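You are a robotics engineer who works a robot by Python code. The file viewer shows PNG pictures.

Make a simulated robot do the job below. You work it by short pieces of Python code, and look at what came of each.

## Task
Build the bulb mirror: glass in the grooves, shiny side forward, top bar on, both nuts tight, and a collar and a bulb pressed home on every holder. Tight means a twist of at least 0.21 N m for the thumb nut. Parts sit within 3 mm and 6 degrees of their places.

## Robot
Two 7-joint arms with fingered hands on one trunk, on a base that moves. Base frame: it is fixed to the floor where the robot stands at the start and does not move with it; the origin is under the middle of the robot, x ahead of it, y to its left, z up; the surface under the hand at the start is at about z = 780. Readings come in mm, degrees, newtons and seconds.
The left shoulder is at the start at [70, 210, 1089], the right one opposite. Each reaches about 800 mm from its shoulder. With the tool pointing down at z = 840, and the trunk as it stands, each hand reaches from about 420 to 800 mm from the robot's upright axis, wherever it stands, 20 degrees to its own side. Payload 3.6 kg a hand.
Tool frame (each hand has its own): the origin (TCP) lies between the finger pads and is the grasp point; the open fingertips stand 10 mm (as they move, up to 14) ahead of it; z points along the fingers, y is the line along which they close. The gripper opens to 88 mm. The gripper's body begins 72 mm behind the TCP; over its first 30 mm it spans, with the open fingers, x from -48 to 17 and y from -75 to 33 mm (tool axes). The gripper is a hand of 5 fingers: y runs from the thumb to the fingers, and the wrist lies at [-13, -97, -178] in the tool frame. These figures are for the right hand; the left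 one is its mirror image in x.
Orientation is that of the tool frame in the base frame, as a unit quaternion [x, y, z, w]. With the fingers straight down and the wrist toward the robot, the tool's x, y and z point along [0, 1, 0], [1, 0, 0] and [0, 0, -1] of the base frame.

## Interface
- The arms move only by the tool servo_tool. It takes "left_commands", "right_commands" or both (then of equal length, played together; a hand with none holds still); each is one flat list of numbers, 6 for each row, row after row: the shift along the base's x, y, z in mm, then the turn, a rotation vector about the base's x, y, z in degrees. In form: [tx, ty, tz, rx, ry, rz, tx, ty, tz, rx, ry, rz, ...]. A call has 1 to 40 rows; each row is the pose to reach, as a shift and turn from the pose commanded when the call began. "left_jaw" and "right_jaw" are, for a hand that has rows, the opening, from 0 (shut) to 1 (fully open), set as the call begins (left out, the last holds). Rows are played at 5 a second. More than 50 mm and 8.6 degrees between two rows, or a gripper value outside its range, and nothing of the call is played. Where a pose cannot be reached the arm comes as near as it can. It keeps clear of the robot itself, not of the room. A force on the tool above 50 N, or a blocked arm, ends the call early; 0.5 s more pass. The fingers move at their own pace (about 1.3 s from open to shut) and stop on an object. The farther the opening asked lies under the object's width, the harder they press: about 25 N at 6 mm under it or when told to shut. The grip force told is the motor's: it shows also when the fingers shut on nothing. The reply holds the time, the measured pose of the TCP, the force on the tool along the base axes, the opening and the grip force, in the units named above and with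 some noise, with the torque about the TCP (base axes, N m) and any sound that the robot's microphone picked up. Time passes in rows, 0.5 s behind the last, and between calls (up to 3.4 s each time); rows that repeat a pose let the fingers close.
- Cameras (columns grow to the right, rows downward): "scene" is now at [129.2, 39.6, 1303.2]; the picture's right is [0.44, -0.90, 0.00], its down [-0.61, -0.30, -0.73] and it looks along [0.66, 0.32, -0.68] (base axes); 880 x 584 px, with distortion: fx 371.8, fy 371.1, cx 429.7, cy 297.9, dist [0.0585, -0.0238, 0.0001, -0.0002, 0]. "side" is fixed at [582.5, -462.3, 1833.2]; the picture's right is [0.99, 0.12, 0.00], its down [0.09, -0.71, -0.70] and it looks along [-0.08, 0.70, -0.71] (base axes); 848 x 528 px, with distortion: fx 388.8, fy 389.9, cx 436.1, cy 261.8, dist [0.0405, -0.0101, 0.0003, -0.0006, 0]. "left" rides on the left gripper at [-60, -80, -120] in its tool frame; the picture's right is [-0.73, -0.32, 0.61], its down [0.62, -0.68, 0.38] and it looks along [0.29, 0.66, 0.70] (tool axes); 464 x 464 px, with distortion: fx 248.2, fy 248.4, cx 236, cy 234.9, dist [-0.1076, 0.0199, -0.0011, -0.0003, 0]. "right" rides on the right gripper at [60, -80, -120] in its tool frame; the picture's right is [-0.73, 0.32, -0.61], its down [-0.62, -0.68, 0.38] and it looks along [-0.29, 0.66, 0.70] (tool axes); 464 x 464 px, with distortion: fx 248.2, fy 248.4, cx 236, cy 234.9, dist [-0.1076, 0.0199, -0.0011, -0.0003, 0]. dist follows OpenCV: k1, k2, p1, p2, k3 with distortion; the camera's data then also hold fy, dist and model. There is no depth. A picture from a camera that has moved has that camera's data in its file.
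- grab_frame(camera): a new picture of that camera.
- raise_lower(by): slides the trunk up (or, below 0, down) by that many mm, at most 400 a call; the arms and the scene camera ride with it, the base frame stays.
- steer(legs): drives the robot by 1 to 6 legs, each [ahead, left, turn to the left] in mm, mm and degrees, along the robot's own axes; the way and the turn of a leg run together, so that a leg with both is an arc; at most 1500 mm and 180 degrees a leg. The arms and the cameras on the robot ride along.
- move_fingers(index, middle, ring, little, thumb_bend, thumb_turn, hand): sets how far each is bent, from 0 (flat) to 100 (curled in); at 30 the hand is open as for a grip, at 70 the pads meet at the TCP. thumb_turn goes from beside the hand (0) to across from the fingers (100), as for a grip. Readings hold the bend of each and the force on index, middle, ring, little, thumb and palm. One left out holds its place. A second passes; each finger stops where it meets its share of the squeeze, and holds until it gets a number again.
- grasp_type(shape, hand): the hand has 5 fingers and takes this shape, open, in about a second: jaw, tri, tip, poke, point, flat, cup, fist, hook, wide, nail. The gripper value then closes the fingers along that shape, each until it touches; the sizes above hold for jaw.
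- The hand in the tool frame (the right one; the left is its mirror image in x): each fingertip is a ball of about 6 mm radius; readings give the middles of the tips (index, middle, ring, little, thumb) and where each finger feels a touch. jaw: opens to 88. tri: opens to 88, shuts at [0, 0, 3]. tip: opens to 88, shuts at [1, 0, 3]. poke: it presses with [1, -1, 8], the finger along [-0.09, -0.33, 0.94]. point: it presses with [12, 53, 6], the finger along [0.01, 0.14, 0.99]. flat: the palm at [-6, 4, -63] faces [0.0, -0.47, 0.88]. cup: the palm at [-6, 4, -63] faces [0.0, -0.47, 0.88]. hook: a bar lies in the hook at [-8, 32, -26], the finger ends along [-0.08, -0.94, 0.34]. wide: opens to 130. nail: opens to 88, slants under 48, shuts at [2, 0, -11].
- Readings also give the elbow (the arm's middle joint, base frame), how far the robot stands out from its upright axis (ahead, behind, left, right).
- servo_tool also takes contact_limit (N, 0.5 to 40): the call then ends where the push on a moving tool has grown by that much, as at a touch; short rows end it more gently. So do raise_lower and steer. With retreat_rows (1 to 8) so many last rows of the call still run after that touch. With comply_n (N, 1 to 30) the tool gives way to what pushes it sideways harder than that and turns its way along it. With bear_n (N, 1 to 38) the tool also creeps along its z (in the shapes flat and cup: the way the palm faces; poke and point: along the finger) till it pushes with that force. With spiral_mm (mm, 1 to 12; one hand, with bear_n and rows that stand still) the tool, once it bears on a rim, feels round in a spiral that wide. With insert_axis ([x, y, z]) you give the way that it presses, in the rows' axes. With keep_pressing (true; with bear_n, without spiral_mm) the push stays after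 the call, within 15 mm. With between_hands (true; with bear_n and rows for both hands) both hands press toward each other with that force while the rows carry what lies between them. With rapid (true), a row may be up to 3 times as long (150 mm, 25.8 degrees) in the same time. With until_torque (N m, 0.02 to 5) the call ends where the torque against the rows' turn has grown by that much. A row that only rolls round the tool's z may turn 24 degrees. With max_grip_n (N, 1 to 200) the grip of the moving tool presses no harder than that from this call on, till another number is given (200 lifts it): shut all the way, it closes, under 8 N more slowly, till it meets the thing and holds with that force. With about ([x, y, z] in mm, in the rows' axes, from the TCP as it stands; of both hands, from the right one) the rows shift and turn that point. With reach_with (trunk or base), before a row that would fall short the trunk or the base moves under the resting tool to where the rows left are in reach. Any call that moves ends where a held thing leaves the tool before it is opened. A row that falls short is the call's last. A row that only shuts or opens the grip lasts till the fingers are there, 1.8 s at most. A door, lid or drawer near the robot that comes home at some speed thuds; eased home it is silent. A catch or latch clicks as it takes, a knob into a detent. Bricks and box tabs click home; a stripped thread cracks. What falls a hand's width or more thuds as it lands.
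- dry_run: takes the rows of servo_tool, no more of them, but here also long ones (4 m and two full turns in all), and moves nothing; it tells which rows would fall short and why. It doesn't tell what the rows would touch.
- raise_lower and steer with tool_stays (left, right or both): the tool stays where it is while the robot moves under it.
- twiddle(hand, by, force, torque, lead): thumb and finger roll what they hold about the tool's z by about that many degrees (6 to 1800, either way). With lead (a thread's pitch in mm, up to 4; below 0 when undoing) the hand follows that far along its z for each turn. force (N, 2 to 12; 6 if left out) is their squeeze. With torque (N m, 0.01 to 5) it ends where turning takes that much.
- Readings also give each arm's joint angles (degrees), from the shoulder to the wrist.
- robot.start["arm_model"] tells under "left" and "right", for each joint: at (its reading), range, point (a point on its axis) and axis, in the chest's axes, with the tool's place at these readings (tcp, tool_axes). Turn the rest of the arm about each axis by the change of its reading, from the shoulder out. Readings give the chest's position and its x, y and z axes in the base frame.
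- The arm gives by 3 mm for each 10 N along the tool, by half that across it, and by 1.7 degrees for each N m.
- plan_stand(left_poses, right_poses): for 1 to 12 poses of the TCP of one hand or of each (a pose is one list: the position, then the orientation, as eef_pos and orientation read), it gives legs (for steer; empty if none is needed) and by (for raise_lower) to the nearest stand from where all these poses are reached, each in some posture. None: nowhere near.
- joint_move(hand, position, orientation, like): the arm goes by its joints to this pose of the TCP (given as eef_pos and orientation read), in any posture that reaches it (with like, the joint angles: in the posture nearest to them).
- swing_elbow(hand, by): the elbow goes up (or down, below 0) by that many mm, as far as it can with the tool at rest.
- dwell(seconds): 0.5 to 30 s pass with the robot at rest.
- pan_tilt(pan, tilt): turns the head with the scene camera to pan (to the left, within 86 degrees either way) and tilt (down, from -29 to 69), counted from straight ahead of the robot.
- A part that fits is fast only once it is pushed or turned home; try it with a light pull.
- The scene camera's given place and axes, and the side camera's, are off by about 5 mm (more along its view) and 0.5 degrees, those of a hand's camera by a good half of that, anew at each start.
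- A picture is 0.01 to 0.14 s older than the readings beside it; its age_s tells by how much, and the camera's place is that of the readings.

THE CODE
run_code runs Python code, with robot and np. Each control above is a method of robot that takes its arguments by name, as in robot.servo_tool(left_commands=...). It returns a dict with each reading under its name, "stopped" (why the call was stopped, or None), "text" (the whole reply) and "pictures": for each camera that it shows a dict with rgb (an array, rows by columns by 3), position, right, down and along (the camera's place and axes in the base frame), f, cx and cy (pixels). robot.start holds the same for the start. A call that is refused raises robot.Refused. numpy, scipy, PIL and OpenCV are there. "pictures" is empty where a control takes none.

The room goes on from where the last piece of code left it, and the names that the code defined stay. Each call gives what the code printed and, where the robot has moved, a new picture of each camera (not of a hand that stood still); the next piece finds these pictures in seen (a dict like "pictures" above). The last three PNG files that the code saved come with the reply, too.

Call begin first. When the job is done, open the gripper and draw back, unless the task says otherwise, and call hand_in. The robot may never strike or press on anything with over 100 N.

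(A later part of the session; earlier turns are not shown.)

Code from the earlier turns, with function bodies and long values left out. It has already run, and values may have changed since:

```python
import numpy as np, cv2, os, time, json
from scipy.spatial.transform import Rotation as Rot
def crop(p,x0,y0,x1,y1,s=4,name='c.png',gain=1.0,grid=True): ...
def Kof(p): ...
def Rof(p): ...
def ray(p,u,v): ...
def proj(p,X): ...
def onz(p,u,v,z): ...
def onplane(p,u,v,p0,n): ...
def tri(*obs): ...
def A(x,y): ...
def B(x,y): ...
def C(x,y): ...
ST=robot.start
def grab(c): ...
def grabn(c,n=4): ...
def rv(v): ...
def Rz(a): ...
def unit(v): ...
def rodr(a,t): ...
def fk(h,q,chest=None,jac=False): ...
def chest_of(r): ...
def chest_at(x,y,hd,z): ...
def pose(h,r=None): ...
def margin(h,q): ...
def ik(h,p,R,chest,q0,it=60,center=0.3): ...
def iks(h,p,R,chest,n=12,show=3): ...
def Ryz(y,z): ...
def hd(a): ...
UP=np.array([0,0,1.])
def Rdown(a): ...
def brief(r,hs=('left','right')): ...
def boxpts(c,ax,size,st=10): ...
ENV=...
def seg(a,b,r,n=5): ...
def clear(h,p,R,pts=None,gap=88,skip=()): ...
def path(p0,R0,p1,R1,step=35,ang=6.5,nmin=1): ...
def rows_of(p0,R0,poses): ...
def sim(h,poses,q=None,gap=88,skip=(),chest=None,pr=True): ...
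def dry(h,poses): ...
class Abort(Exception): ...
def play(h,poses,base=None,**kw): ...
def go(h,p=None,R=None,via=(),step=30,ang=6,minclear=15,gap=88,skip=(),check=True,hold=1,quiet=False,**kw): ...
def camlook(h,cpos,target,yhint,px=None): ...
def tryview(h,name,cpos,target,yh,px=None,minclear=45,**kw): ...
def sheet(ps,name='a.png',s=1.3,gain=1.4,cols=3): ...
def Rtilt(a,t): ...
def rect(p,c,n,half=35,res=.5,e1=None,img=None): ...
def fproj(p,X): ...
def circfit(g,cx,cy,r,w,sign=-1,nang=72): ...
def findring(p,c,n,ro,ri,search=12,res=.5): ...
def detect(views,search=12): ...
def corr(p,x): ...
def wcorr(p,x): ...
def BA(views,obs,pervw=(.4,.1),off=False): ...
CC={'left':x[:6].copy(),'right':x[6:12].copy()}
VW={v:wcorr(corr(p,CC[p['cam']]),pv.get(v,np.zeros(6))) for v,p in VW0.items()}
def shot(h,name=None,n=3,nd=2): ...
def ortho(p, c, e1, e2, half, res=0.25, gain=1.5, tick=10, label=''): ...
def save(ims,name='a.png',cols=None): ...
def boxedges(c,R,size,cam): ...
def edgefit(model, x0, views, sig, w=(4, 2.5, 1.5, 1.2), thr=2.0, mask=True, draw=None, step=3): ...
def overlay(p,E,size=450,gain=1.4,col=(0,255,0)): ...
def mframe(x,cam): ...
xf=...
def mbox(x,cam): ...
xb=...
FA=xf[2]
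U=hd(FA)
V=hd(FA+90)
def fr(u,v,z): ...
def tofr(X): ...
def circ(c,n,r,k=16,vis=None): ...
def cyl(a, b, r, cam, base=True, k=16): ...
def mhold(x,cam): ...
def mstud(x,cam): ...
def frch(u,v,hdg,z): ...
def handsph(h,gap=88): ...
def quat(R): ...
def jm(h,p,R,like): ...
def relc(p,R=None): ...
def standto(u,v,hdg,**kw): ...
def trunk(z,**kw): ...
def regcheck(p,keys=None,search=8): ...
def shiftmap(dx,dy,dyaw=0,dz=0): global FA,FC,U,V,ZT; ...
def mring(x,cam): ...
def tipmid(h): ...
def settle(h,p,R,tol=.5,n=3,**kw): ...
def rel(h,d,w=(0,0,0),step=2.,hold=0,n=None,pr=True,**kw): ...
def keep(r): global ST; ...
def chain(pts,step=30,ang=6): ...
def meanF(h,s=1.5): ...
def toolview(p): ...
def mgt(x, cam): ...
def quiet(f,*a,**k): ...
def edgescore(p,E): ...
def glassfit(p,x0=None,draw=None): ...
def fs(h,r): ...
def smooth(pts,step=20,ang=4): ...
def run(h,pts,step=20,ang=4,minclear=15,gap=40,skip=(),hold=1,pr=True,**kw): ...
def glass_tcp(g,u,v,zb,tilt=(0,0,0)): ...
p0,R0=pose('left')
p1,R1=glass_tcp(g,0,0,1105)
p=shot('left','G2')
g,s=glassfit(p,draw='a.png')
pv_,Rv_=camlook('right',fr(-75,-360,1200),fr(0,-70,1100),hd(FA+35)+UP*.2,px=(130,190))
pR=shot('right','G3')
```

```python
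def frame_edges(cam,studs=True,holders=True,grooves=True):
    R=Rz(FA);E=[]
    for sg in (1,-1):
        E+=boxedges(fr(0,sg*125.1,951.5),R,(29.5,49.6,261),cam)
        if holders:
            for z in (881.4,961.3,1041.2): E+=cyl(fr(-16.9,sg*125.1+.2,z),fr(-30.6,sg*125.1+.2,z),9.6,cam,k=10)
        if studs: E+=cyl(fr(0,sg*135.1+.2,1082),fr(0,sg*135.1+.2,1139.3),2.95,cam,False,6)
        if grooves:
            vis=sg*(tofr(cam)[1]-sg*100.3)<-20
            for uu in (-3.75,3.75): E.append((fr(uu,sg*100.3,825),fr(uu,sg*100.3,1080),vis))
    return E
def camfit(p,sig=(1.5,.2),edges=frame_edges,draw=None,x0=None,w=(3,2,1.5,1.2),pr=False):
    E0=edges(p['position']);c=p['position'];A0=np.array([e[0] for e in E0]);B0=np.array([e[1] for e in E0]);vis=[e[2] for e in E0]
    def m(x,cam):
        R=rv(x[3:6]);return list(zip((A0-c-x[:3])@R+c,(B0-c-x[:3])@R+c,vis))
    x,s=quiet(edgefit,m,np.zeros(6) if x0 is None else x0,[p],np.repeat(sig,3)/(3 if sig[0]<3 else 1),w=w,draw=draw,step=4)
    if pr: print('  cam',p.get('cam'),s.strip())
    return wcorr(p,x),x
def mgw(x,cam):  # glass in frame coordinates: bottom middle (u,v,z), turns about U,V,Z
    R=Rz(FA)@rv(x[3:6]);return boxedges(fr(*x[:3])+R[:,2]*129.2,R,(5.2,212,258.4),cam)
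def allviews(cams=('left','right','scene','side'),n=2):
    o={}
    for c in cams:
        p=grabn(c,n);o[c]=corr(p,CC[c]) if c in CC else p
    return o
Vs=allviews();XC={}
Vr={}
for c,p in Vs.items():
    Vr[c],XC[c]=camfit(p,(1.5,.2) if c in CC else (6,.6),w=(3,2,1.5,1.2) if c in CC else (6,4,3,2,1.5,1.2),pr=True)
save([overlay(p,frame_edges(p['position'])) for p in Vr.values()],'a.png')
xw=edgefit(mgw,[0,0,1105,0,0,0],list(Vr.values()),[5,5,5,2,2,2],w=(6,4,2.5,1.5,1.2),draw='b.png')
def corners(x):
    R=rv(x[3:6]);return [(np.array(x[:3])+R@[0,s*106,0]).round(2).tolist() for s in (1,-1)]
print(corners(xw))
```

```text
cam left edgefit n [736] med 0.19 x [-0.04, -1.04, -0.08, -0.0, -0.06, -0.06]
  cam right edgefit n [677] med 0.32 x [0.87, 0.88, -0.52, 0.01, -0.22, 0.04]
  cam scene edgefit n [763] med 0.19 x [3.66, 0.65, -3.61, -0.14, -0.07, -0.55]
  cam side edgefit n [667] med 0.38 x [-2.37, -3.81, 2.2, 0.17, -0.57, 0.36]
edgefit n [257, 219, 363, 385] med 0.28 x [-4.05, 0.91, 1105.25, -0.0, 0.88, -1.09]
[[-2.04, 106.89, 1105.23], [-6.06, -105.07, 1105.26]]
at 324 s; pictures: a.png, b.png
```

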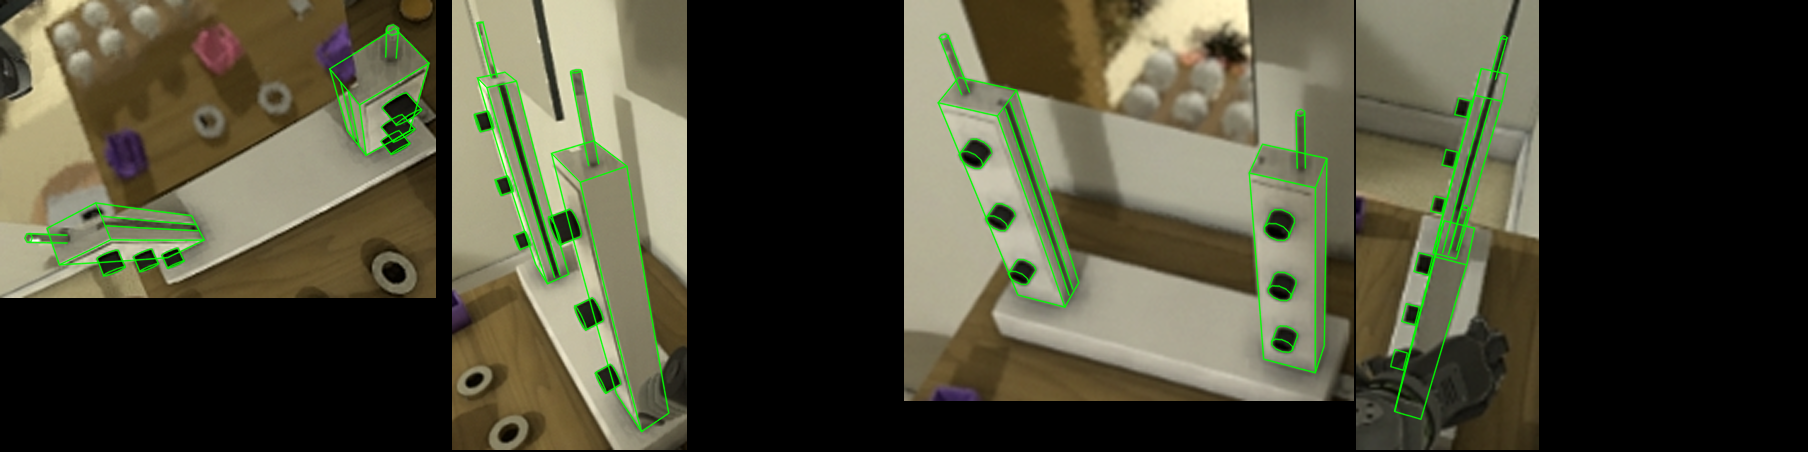

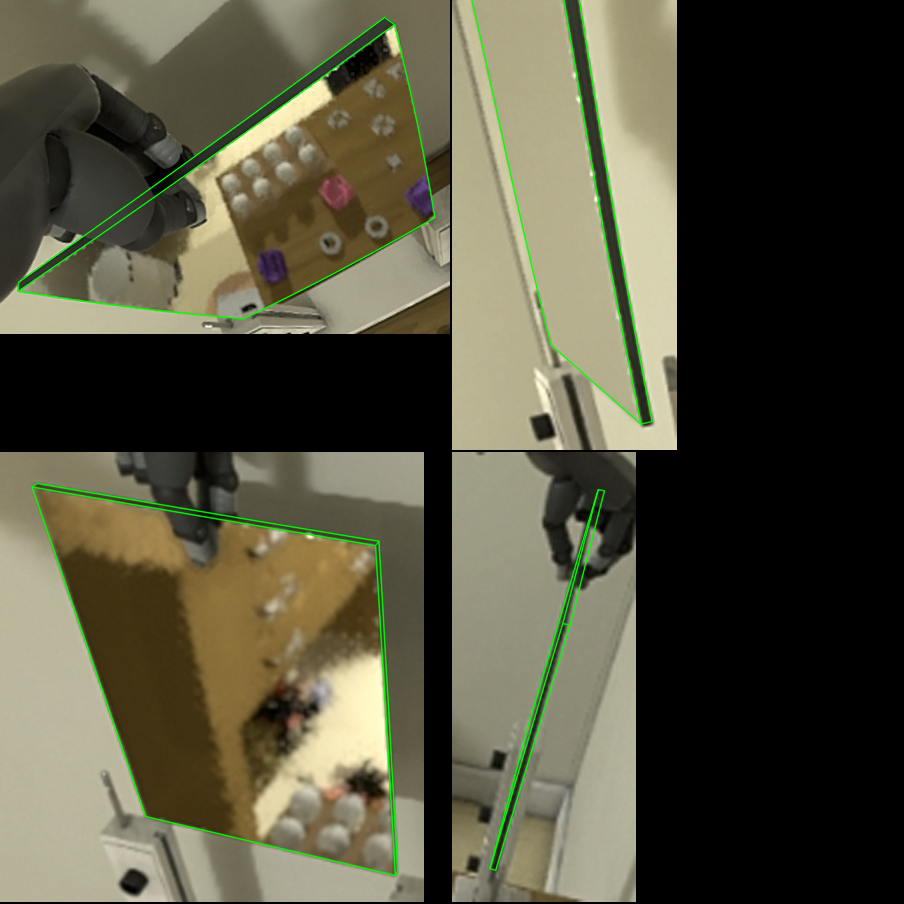

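```python
def gl_meas(x0,draw='b.png',cams=('left','right','scene')):
    Vs=allviews(cams);Vr={}
    for c,p in Vs.items(): Vr[c],XC[c]=camfit(p,(1.5,.2) if c in CC else (6,.6),x0=XC[c] if c not in CC else None,w=(2.5,1.5,1.2))
    x=edgefit(mgw,x0,list(Vr.values()),[5,5,5,2,2,2],w=(5,3,2,1.5,1.2),draw=draw);print('  corners',corners(x));return x,Vr
def gl_move(x,xt,n=4,**kw):
    p0,R0=pose('left');b0=fr(*x[:3]);b1=fr(*xt[:3]);Q=Rz(FA)@rv(xt[3:6])@rv(x[3:6]).T@Rz(FA).T
    p1=b1+Q@(p0-b0);return rel('left',p1-p0,np.degrees(Rot.from_matrix(Q).as_rotvec()),n=n,hold=3,**kw)
xt=np.array([0,0,1088,0,0,0.])
gl_move(xw,xt,n=8,pr=False);keep(robot.dwell(seconds=1))
xw,Vr=gl_meas(xt)
def cornerpics(Vr,z=1082):
    ims=[]
    for c in ('left','right'):
        for s in (1,-1):
            u,v=proj(Vr[c],fr(0,s*104,z));ims.append(crop(Vr[c],u-22,v-22,u+22,v+22,10,None,1.4,False))
    save(ims,'c.png')
cornerpics(Vr)
```

```text
edgefit n [284, 261, 372] med 0.18 x [-1.09, -0.63, 1088.48, 0.16, 0.31, -0.12]
  corners [[-0.87, 105.37, 1088.77], [-1.31, -106.63, 1088.19]]
at 331 s; pictures: scene, left, side, b.png, c.png
```

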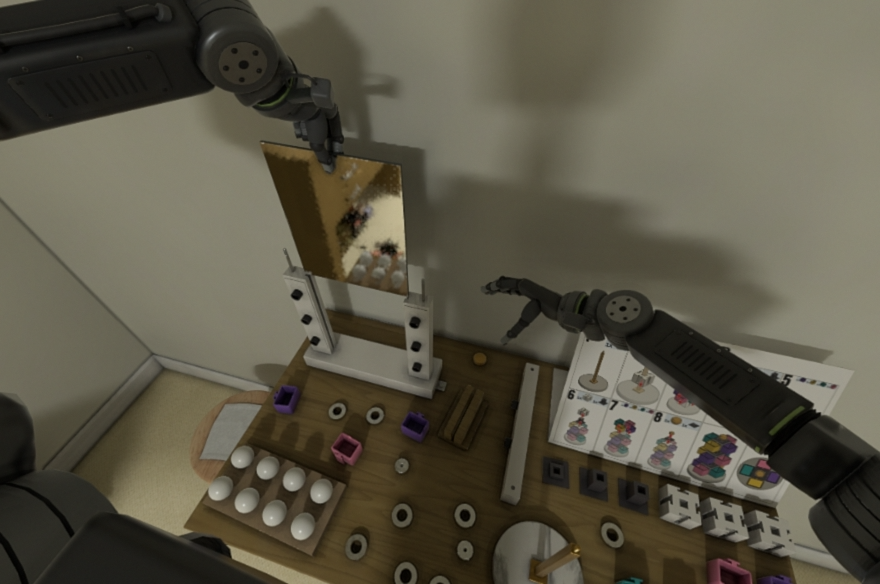

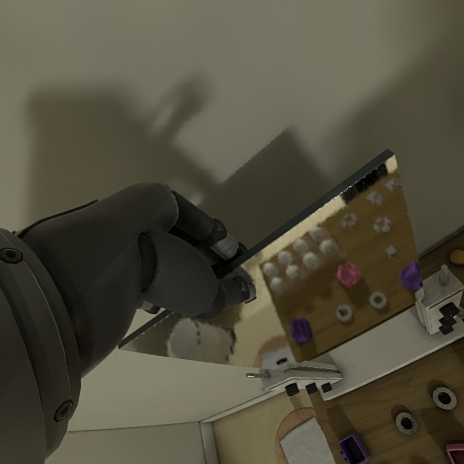

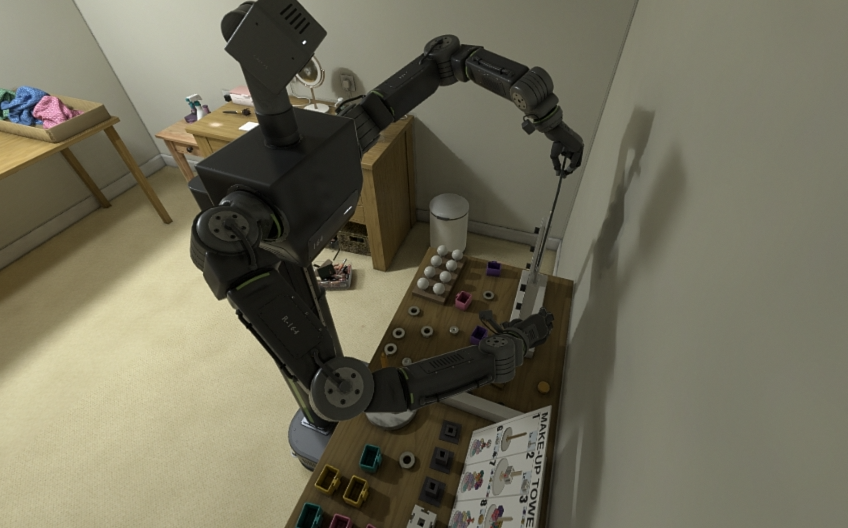

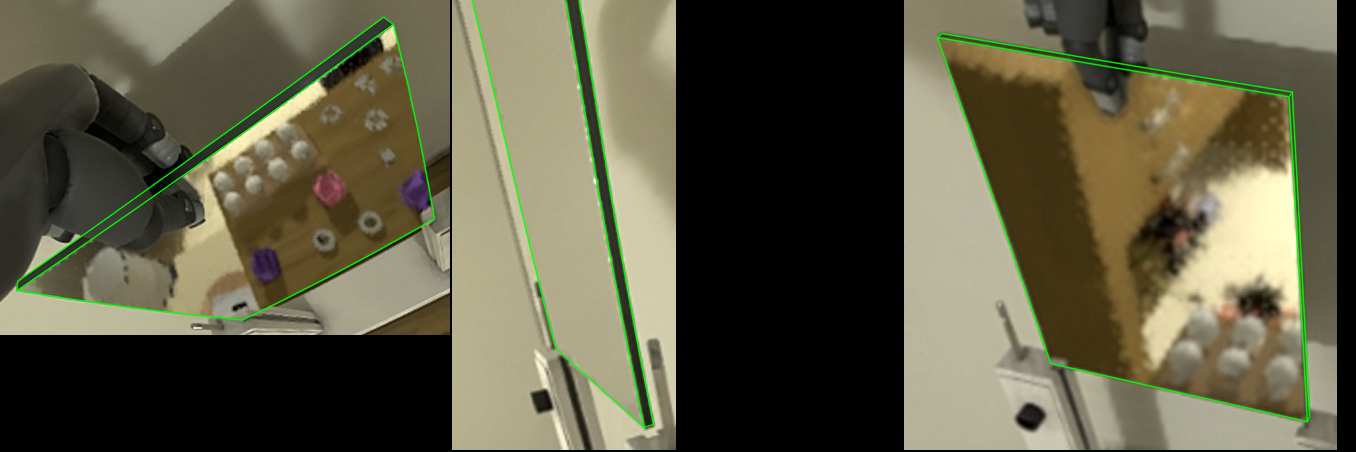

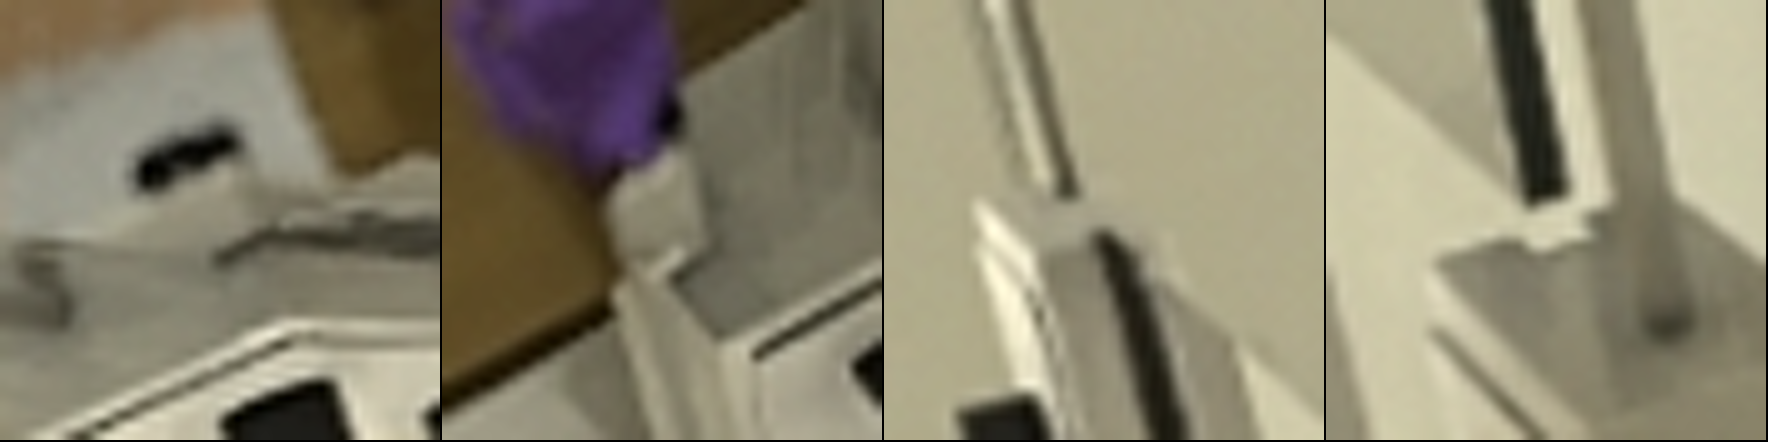

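```python
xt=np.array([0,0,1085,0,xw[4],0.])
gl_move(xw,xt,n=3,pr=False);keep(robot.dwell(seconds=1))
xw,Vr=gl_meas(xt)
if max(abs(c[0]) for c in corners(xw))>.7 or abs(xw[1])>.5:
    xt[4]=xw[4];gl_move(xw,xt,n=2,pr=False);keep(robot.dwell(seconds=1));xw,Vr=gl_meas(xt)
z0=pose('left')[0][2]
r=rel('left',[0,0,-14],step=1,contact_limit=2);print('dz',pose('left')[0][2]-z0,meanF('left',1))
xt[2]=xw[2]+pose('left')[0][2]-z0
xw,Vr=gl_meas(xt);cornerpics(Vr)
```

```text
edgefit n [286, 262, 358] med 0.17 x [-0.42, -0.68, 1084.52, 0.04, 0.41, -0.12]
  corners [[-0.2, 105.32, 1084.59], [-0.63, -106.68, 1084.45]]
edgefit n [261, 256, 359] med 0.2 x [-0.51, 0.23, 1084.61, 0.01, 0.42, 0.36]
  corners [[-1.18, 106.23, 1084.63], [0.15, -105.77, 1084.59]]
t=346 stop=None
 L p=[ 782.4  366.7 1310.6] y=[0.989, -0.139, 0.04] z=[0.036, -0.035, -0.999] F=[-0.7, 0.7, -5.3] T=[-0.01, 0.01, -0.01] gap=0.1 gf=23.1 ff=[11.4, 11.3, 0.1, 0.0, 22.6, 0.0]
    q=[129, 66, -122, 106, 78, -61, 50] elb=[470, 606, 1480]
dz -14.5 [ 0.2  0.1 -5. ]
edgefit n [252, 266, 384] med 0.19 x [0.12, 0.08, 1071.21, 0.01, 0.41, 0.29]
  corners [[-0.4, 106.08, 1071.24], [0.65, -105.91, 1071.18]]
at 348 s; pictures: scene, left, side, b.png, c.png
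```

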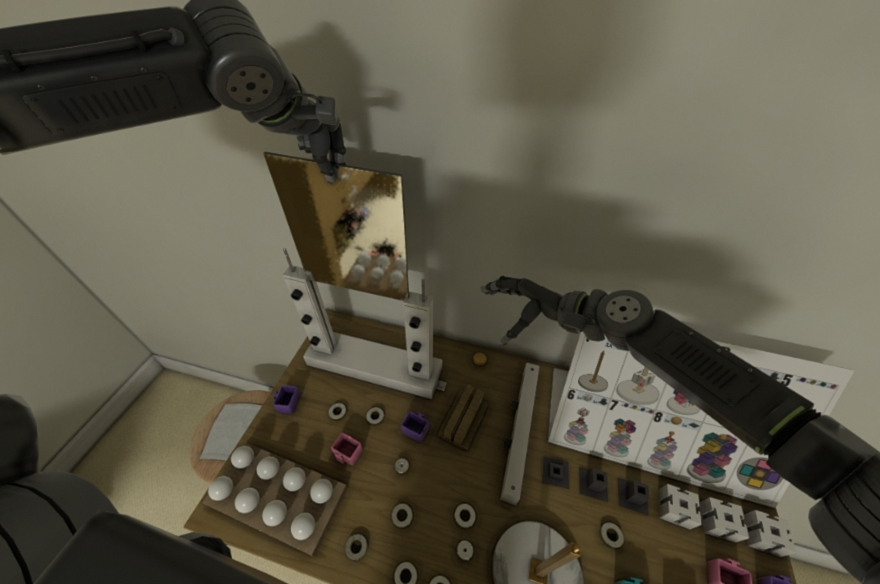

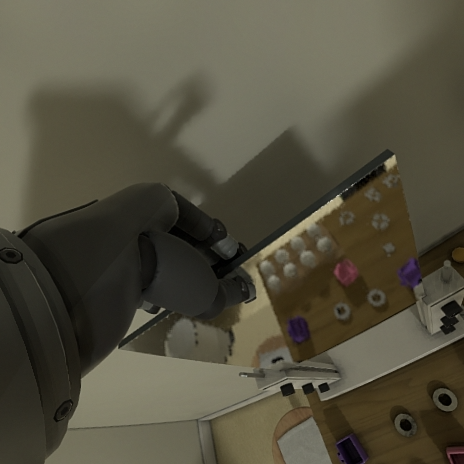

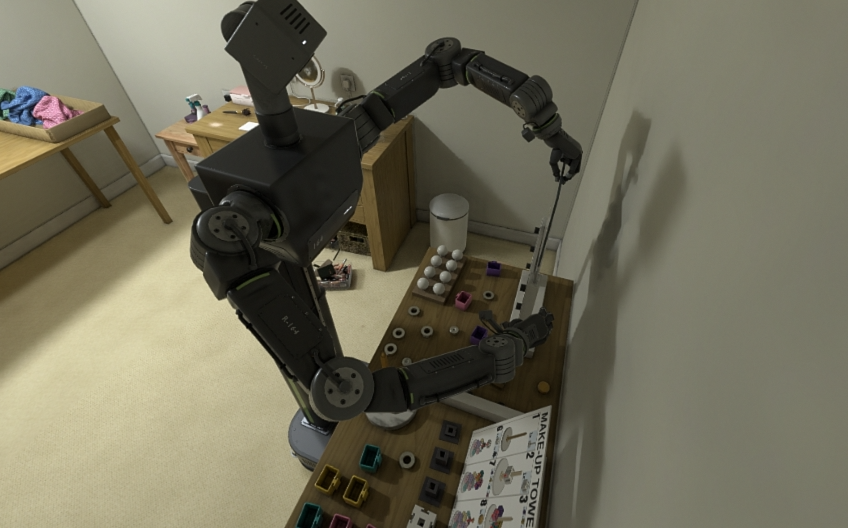

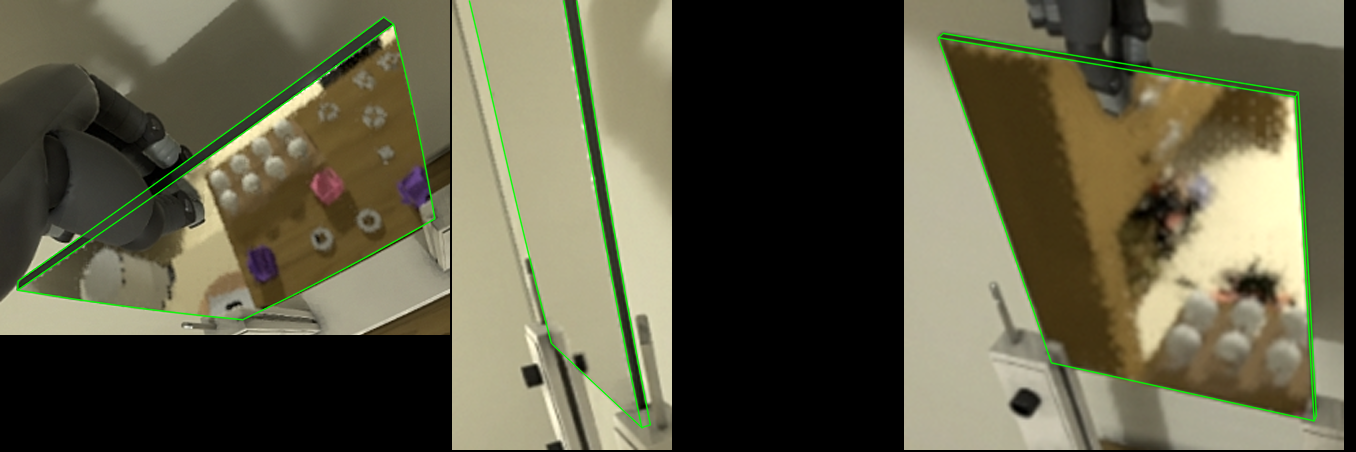

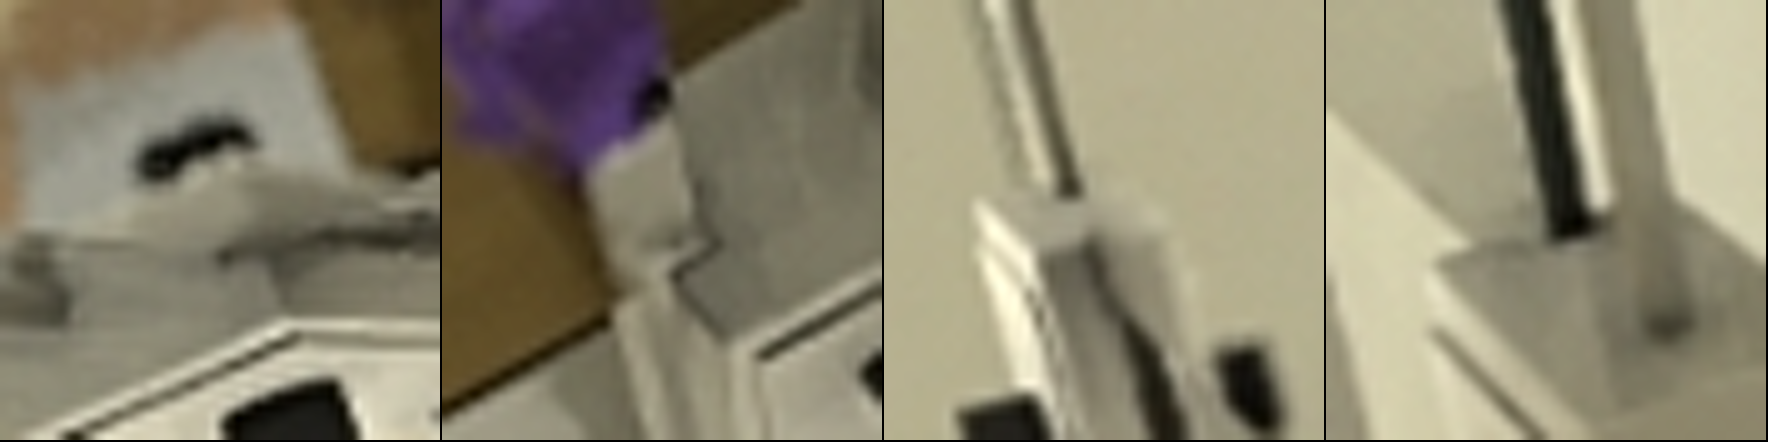

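```python
del ENV['glass']
p0,R0=pose('left');ps=path(p0,R0,p0-UP*255,R0);sim('left',ps,gap=10);print(dry('left',ps)['text'][:40])
r=rel('left',-UP*110-U*1.3,step=5,contact_limit=3.5)
if not r['stopped']:
    r=rel('left',-UP*125-U*.4,step=5,contact_limit=3.5)
if not r['stopped']:
    r=rel('left',-UP*22,step=1.5,contact_limit=4.5)
print('bottom at',xw[2]+pose('left')[0][2]-p0[2],meanF('left',1))
```

```text
sim err 0 margin 22 [('postL', 53), ('hold', 77), ('studL', 80)] q [  79.   64. -106.   99.   39.  -41.   71.] elb [ 501.  589. 1358.]
every row is in reach
left fingertips at
t=355 stop=None
 L p=[ 781.1  365.7 1201.4] y=[0.989, -0.139, 0.04] z=[0.036, -0.035, -0.999] F=[-1.1, -0.6, -4.3] T=[0.02, 0.02, -0.01] gap=0.1 gf=22.5 ff=[11.3, 11.5, 0.0, 0.1, 22.7, 0.0]
    q=[114, 68, -123, 109, 62, -51, 61] elb=[475, 607, 1439]
t=361 stop=None
 L p=[ 780.   366.9 1076.4] y=[0.989, -0.139, 0.04] z=[0.036, -0.035, -0.999] F=[-0.7, -0.5, -4.5] T=[-0.05, -0.05, 0.01] gap=0.1 gf=22.2 ff=[11.4, 11.2, 0.0, 0.0, 22.6, 0.0]
    q=[95, 63, -123, 102, 41, -39, 77] elb=[504, 589, 1394]
t=364 stop=stopped in row 13 (left hand): the force on the tool changed by as much as was asked; the commanded pose now lies on the row's line, as far along as the tool got
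 L p=[ 781.5  367.1 1063.3] y=[0.99, -0.139, 0.038] z=[0.033, -0.035, -0.999] F=[0.0, 1.1, -2.9] T=[0.02, -0.02, 0.03] gap=0.1 gf=22.6 ff=[11.9, 11.4, 0.0, 0.1, 23.2, 0.1]
    q=[92, 62, -123, 100, 39, -38, 78] elb=[507, 586, 1389]
bottom at 823.8082710963297 [ 0.1  0.1 -4.3]
at 365 s; pictures: scene, left, side
```

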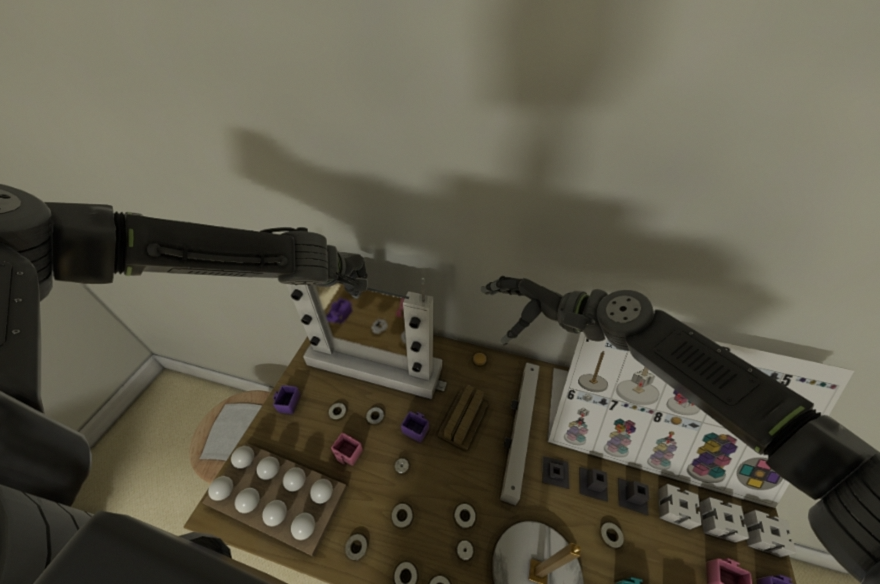

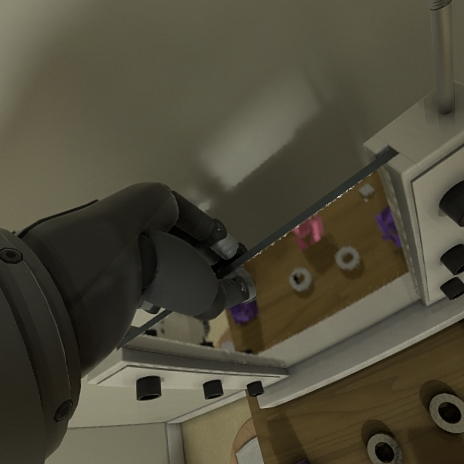

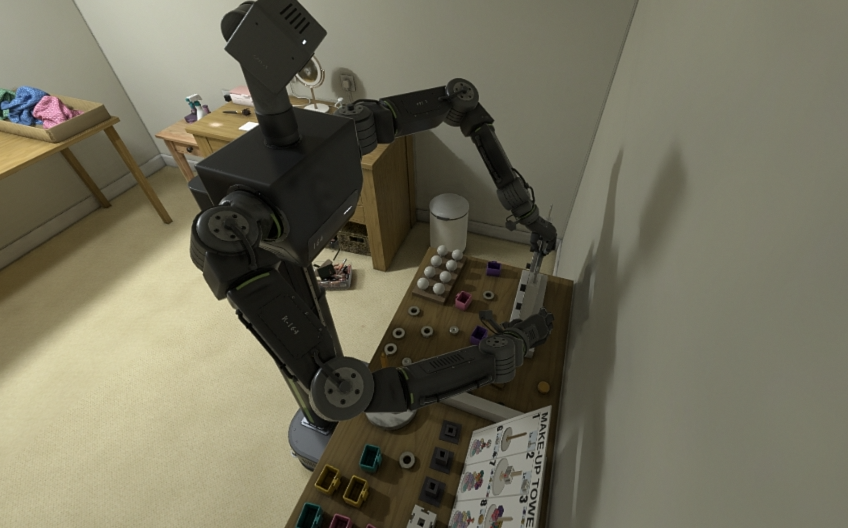

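```python
r=rel('left',-UP*1.8,step=.6,hold=2);print(meanF('left',1))
r=keep(robot.move_fingers(index=52,middle=52,thumb_bend=52,hand='left'));fs('left',r)
rel('left',UP*100,step=10,hold=1)
r=keep(robot.grasp_type(shape='tri',hand='left'))
xw,Vr=gl_meas(np.array([0,0,822.5,0,0,0.]),cams=('left','right','scene'))
ENV['glass']=boxpts(fr(0,0,952),FA,(6,212,258),8)
save([crop(Vr['left'],250,150,464,420,4,None,1.5),crop(Vr['right'],60,140,240,300,5,None,1.4)],'c.png')
```

```text
t=368 stop=None
 L p=[ 781.2  366.9 1063.1] y=[0.989, -0.139, 0.04] z=[0.036, -0.035, -0.999] F=[0.6, 0.6, 0.9] T=[0.0, -0.07, 0.01] gap=0.1 gf=23.2 ff=[12.0, 11.6, 0.0, 0.1, 23.6, 0.1]
    q=[92, 62, -123, 100, 39, -38, 78] elb=[503, 585, 1388]
[ 0.6  0.8 -1. ]
371.7 tips [[-4.5, 26.0, 3.0], [9.4, 25.9, 3.1], [5.3, -26.2, 2.2]] ff [0.0, 0.1, 0.0, 0.0, 0.0, 0.0] gf 0.0 [52.0, 52.0, 100.0, 100.0, 51.0, 100.0] fingers
t=374 stop=None
 L p=[ 779.8  366.3 1161.1] y=[0.989, -0.139, 0.04] z=[0.036, -0.035, -0.999] F=[-0.2, -0.1, -0.5] T=[-0.02, -0.01, 0.02] gap=37.6 gf=0.1 ff=[0.0, 0.0, 0.0, 0.1, 0.1, 0.0]
    q=[108, 67, -123, 108, 56, -48, 65] elb=[488, 605, 1424]
edgefit n [252, 408, 282] med 0.3 x [-1.61, 0.54, 824.65, -0.16, 0.05, -0.73]
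  corners [[-0.26, 106.53, 824.36], [-2.96, -105.45, 824.95]]
at 376 s; pictures: scene, left, side, b.png, c.png
```

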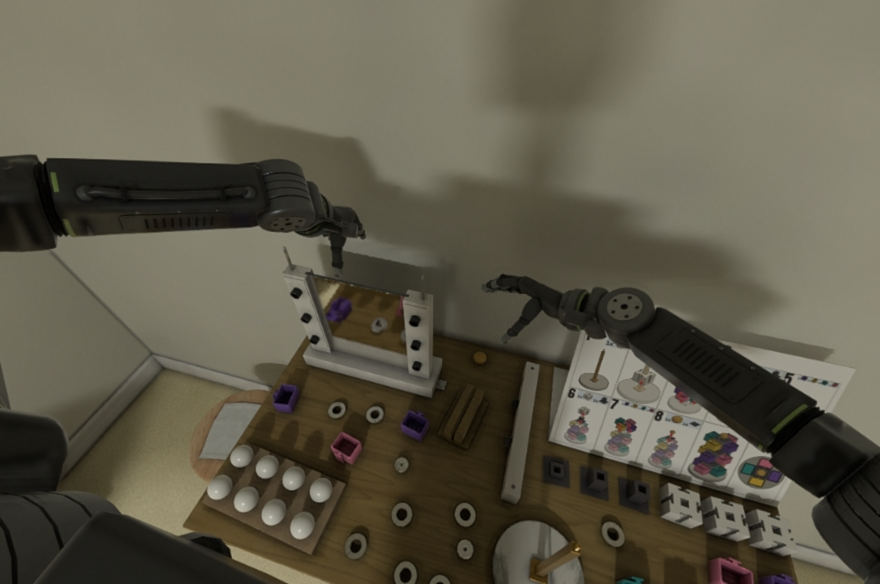

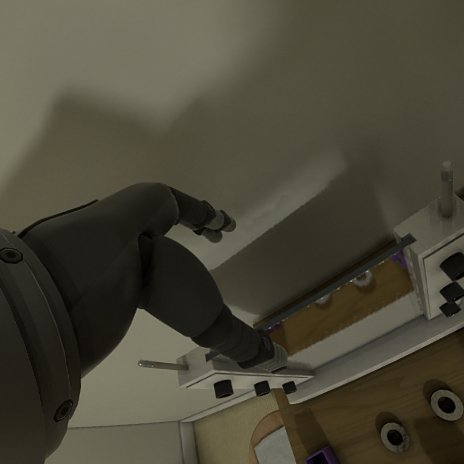

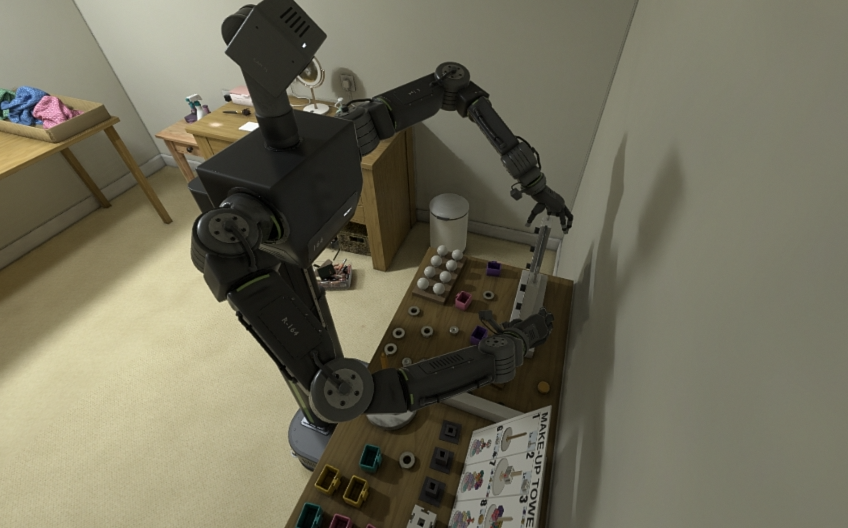

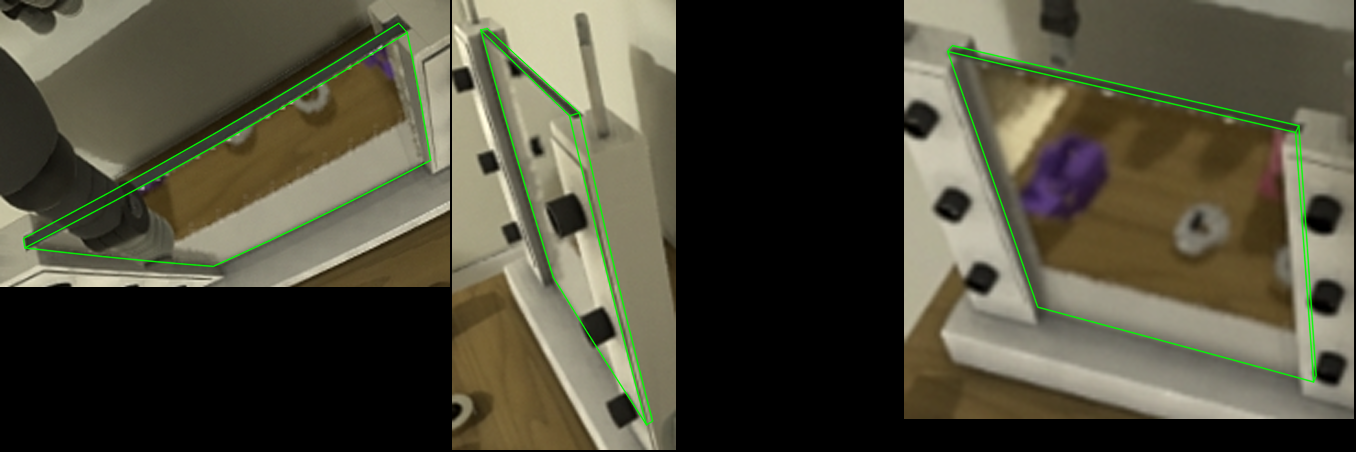

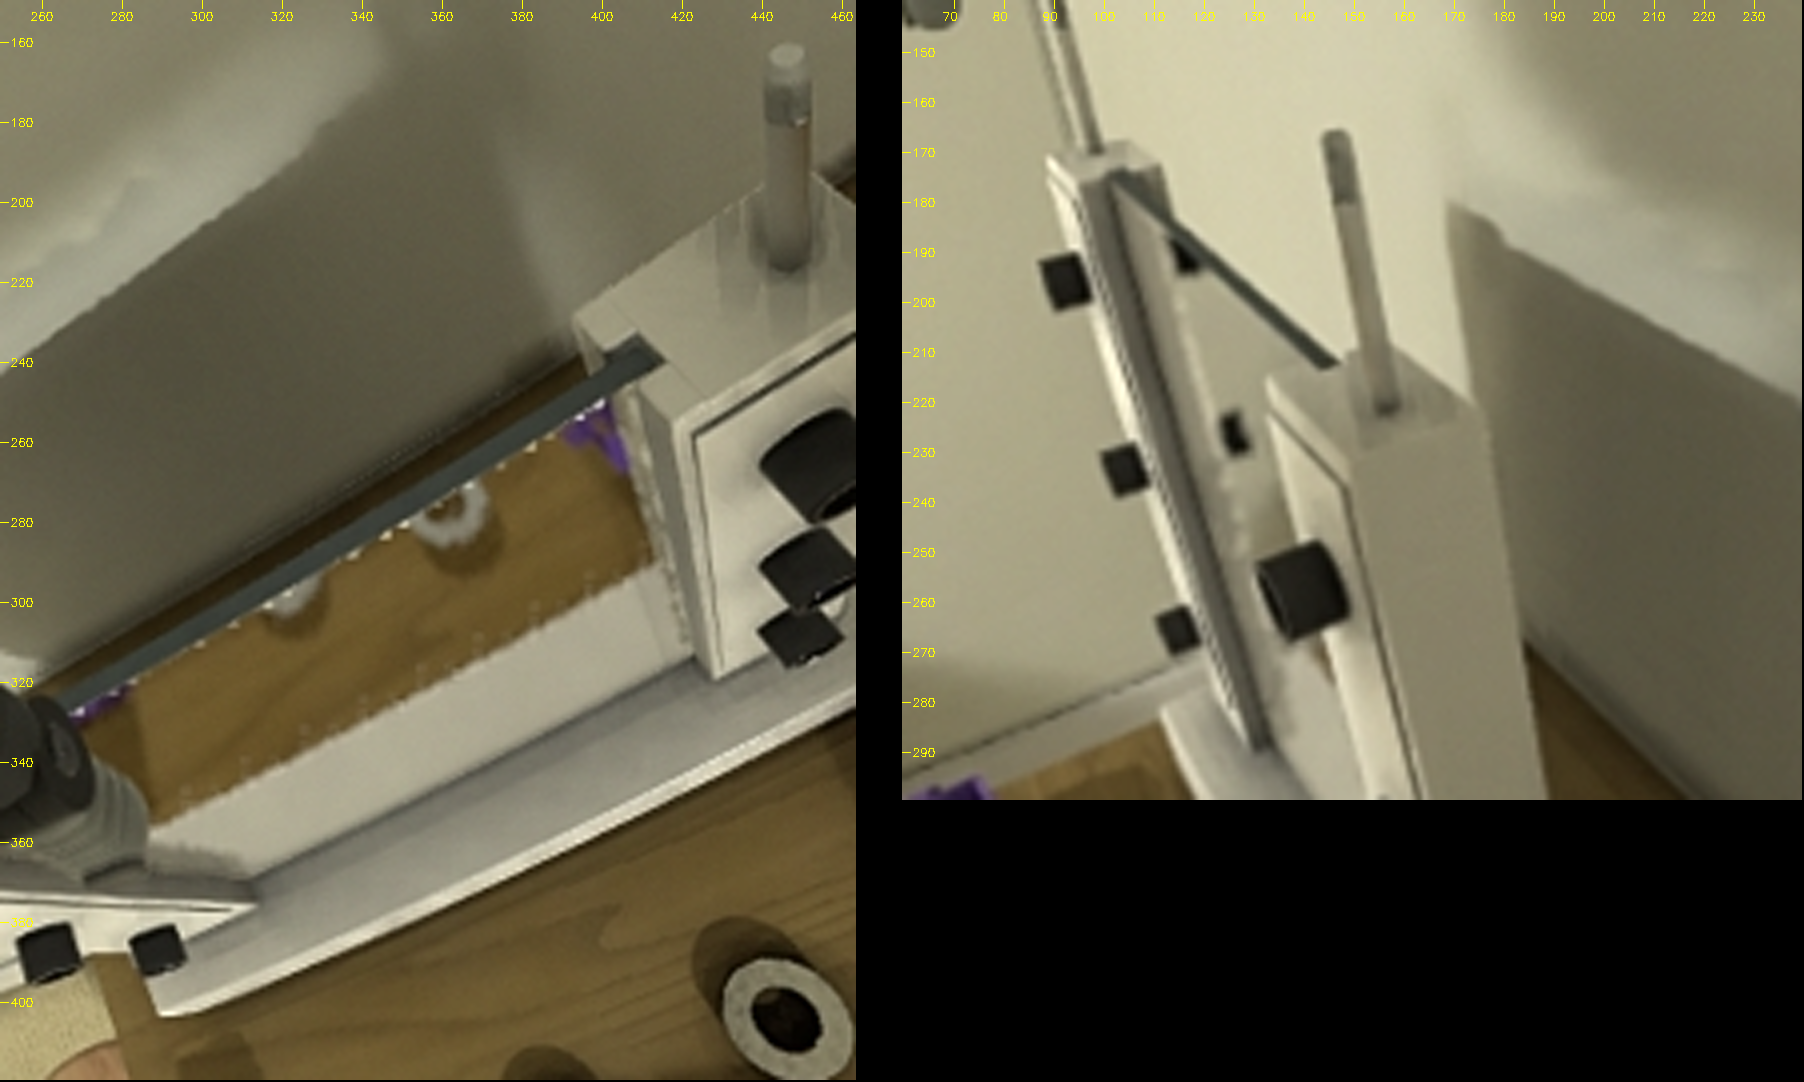

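```python
run('right',[(fr(-60,-650,1270),Rtilt(FA+10,15)),(fr(-150,-800,1330),Rtilt(FA-10,15))],step=30,ang=6,gap=88,minclear=45,pr=False)
a,_=tri((VW['R12'],216.5,183),(VW['R7'],178,292),(VW['R11'],272,166),(VW['L7'],325,149.5));print('poster BL',tofr(a),_)
b,_=tri((VW['R12'],330,44.5),(VW['R11'],369.5,45),(VW['L7'],194.5,123));print('poster TL',tofr(b),_)
ENV['poster']=np.array([a+(b-a)*t-V*s for t in np.linspace(0,1,40) for s in range(0,460,8)])
def bar_edges(c,R,cam,hs=50,hz=0,holes=True):
    # R: x along the bar, y to the holders' side, z up; c the middle
    E=boxedges(c,R,(299.6,30,43.8),cam)
    if (cam-c)@R[:,1]>15:
        for s in (1,-1): E+=cyl(c+R@[s*hs,15,hz],c+R@[s*hs,29,hz],9.6,cam,k=10)
    if holes and (cam-c)@R[:,2]>22:
        for s in (1,-1): E+=circ(c+R@[s*135,0,21.9],R[:,2],4,8)
    return E
def mbarh(x,cam):
    R=Rz(xb[3]);c=np.array(xb[:3]);E=[]
    for s in (1,-1): E+=cyl(c+R@[s*x[0]+x[1],15,x[2]],c+R@[s*x[0]+x[1],x[3],x[2]],9.6,cam,(cam-c)@R[:,1]>15,k=10)+circ(c+R@[s*x[4]+x[5],x[6],21.9],UP,x[7],8)
    return E
print(edgefit(mbarh,[50,0,0,29,135,0,0,4],[VW[v] for v in ['R10','R9','R11','R7']],[5,2,2,2,2,2,2,1],w=(4,2.5,1.5,1.2),draw='a.png',step=2))
print(tofr(xb[:3]),xb[3]-FA)
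```

```text
poster BL [ -60.6 -427.9  805.3] [12.8  3.5 20.6  7.8]
poster TL [  91.1 -434.3 1045.5] [0.8 1.3 0.8]
edgefit n [130, 54, 80, 60] med 0.19 x [44.87, -0.23, -0.34, 29.19, 135.18, 0.04, 0.17, 3.76]
[ 44.9  -0.2  -0.3  29.2 135.2   0.    0.2   3.8]
[ -54.1 -372.6  804.9] -1.763513724231606
at 384 s; pictures: scene, right, side, a.png
```

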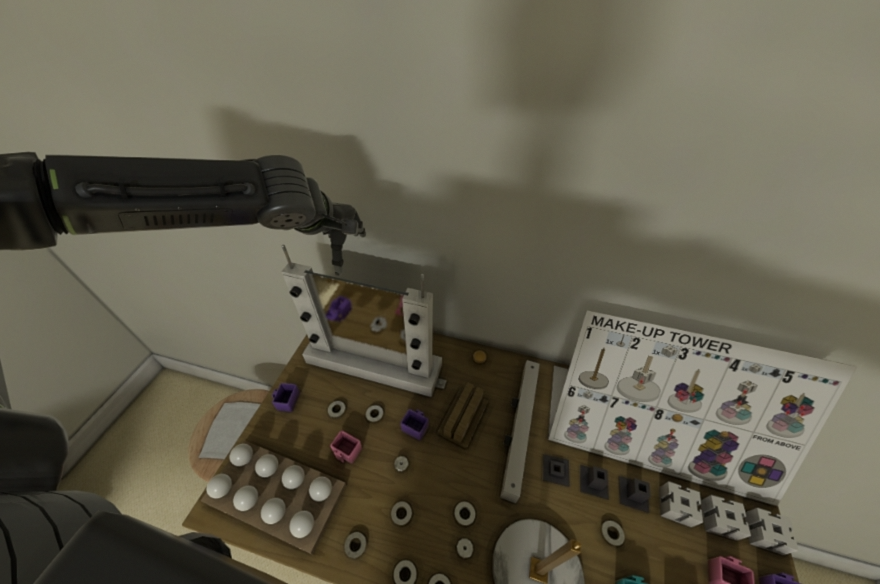

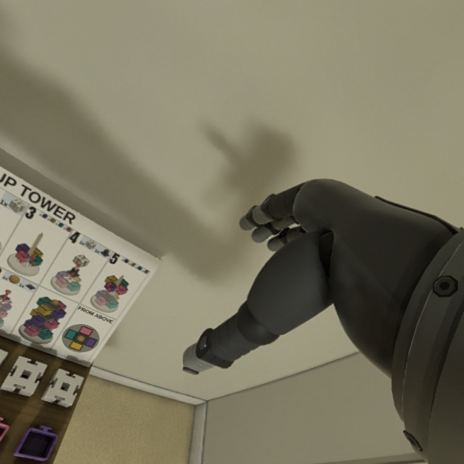

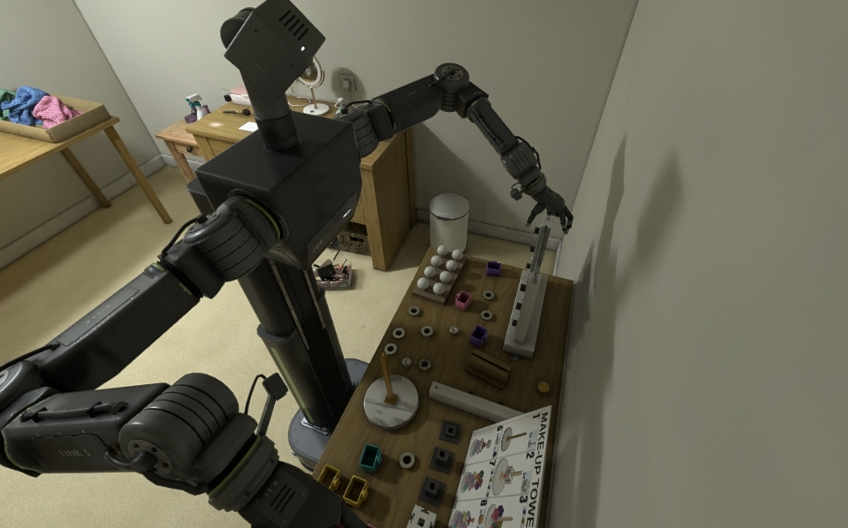

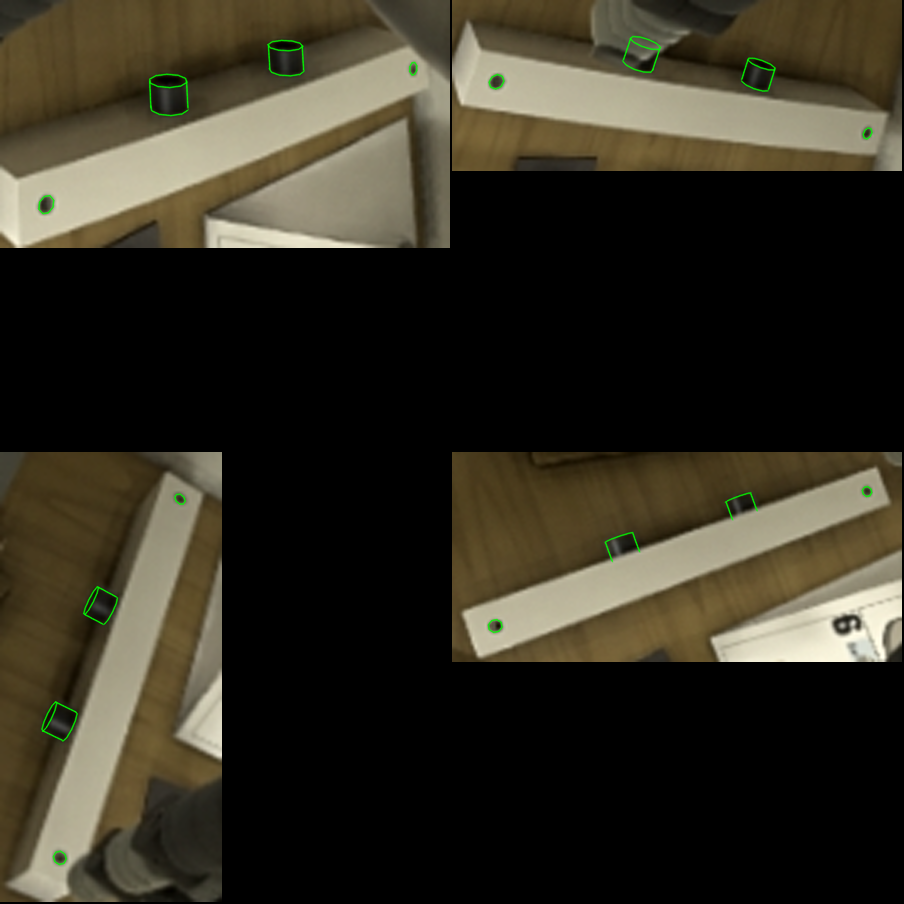

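```python
a=fr(-75,-430,781);ENV['poster']=np.array([a+(b-a)*t-V*s for t in np.linspace(0,1,40) for s in range(0,460,8)])
bp=np.array([xb[0],xb[1],808.]);Rb=Rdown(xb[3]-90)
run('left',[(fr(-20,-20,1240),Rdown(FA-10)),(fr(-70,-320,1230),Rb)],step=25,ang=5,gap=50,left_jaw=.52)
ch=chest_of(ST);ch=(ch[0]-UP*170,ch[1])
sim('left',chain([(fr(-70,-320,1060),Rb),(bp+UP*100+V*10,Rb),(bp,Rb)]),gap=46,skip=('bar','table'),chest=ch)
brief(ST,('right',))
```

```text
sim err 0 margin 22 [('glass', 79), ('studR', 88), ('wall', 104)] q [ 92.  31. -90.  92. 111. -59. -33.] elb [ 582.  434. 1401.]
  err 1.0
t=392 stop=None
 L p=[ 645.5   68.3 1230.4] y=[-0.236, -0.972, -0.003] z=[-0.005, 0.005, -1.0] F=[0.0, -0.5, 0.2] T=[-0.02, -0.03, -0.02] gap=44.3 gf=0.0 ff=[0.1, 0.1, 0.1, 0.0, 0.1, 0.0]
    q=[100, 31, -100, 93, 119, -53, -36] elb=[577, 436, 1430]
  sim err 0 margin 29 [('poster', 11), ('hold', 31), ('postR', 31)] q [ 64.  14. -92.  62. 101. -45. -53.] elb [ 554.  345. 1087.]
t=392 stop=None
 R p=[ 467.2 -386.5 1329.5] y=[0.894, -0.362, 0.263] z=[0.243, -0.099, -0.965] F=[0.1, -0.6, 0.1] T=[0.02, 0.0, -0.01] gap=79.8 gf=0.2 ff=[0.0, 0.1, 0.0, 0.0, 0.0, 0.0]
    q=[118, 103, -96, 117, 74, -63, 24] elb=[61, -318, 1369]
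at 393 s; pictures: scene, left, side
```

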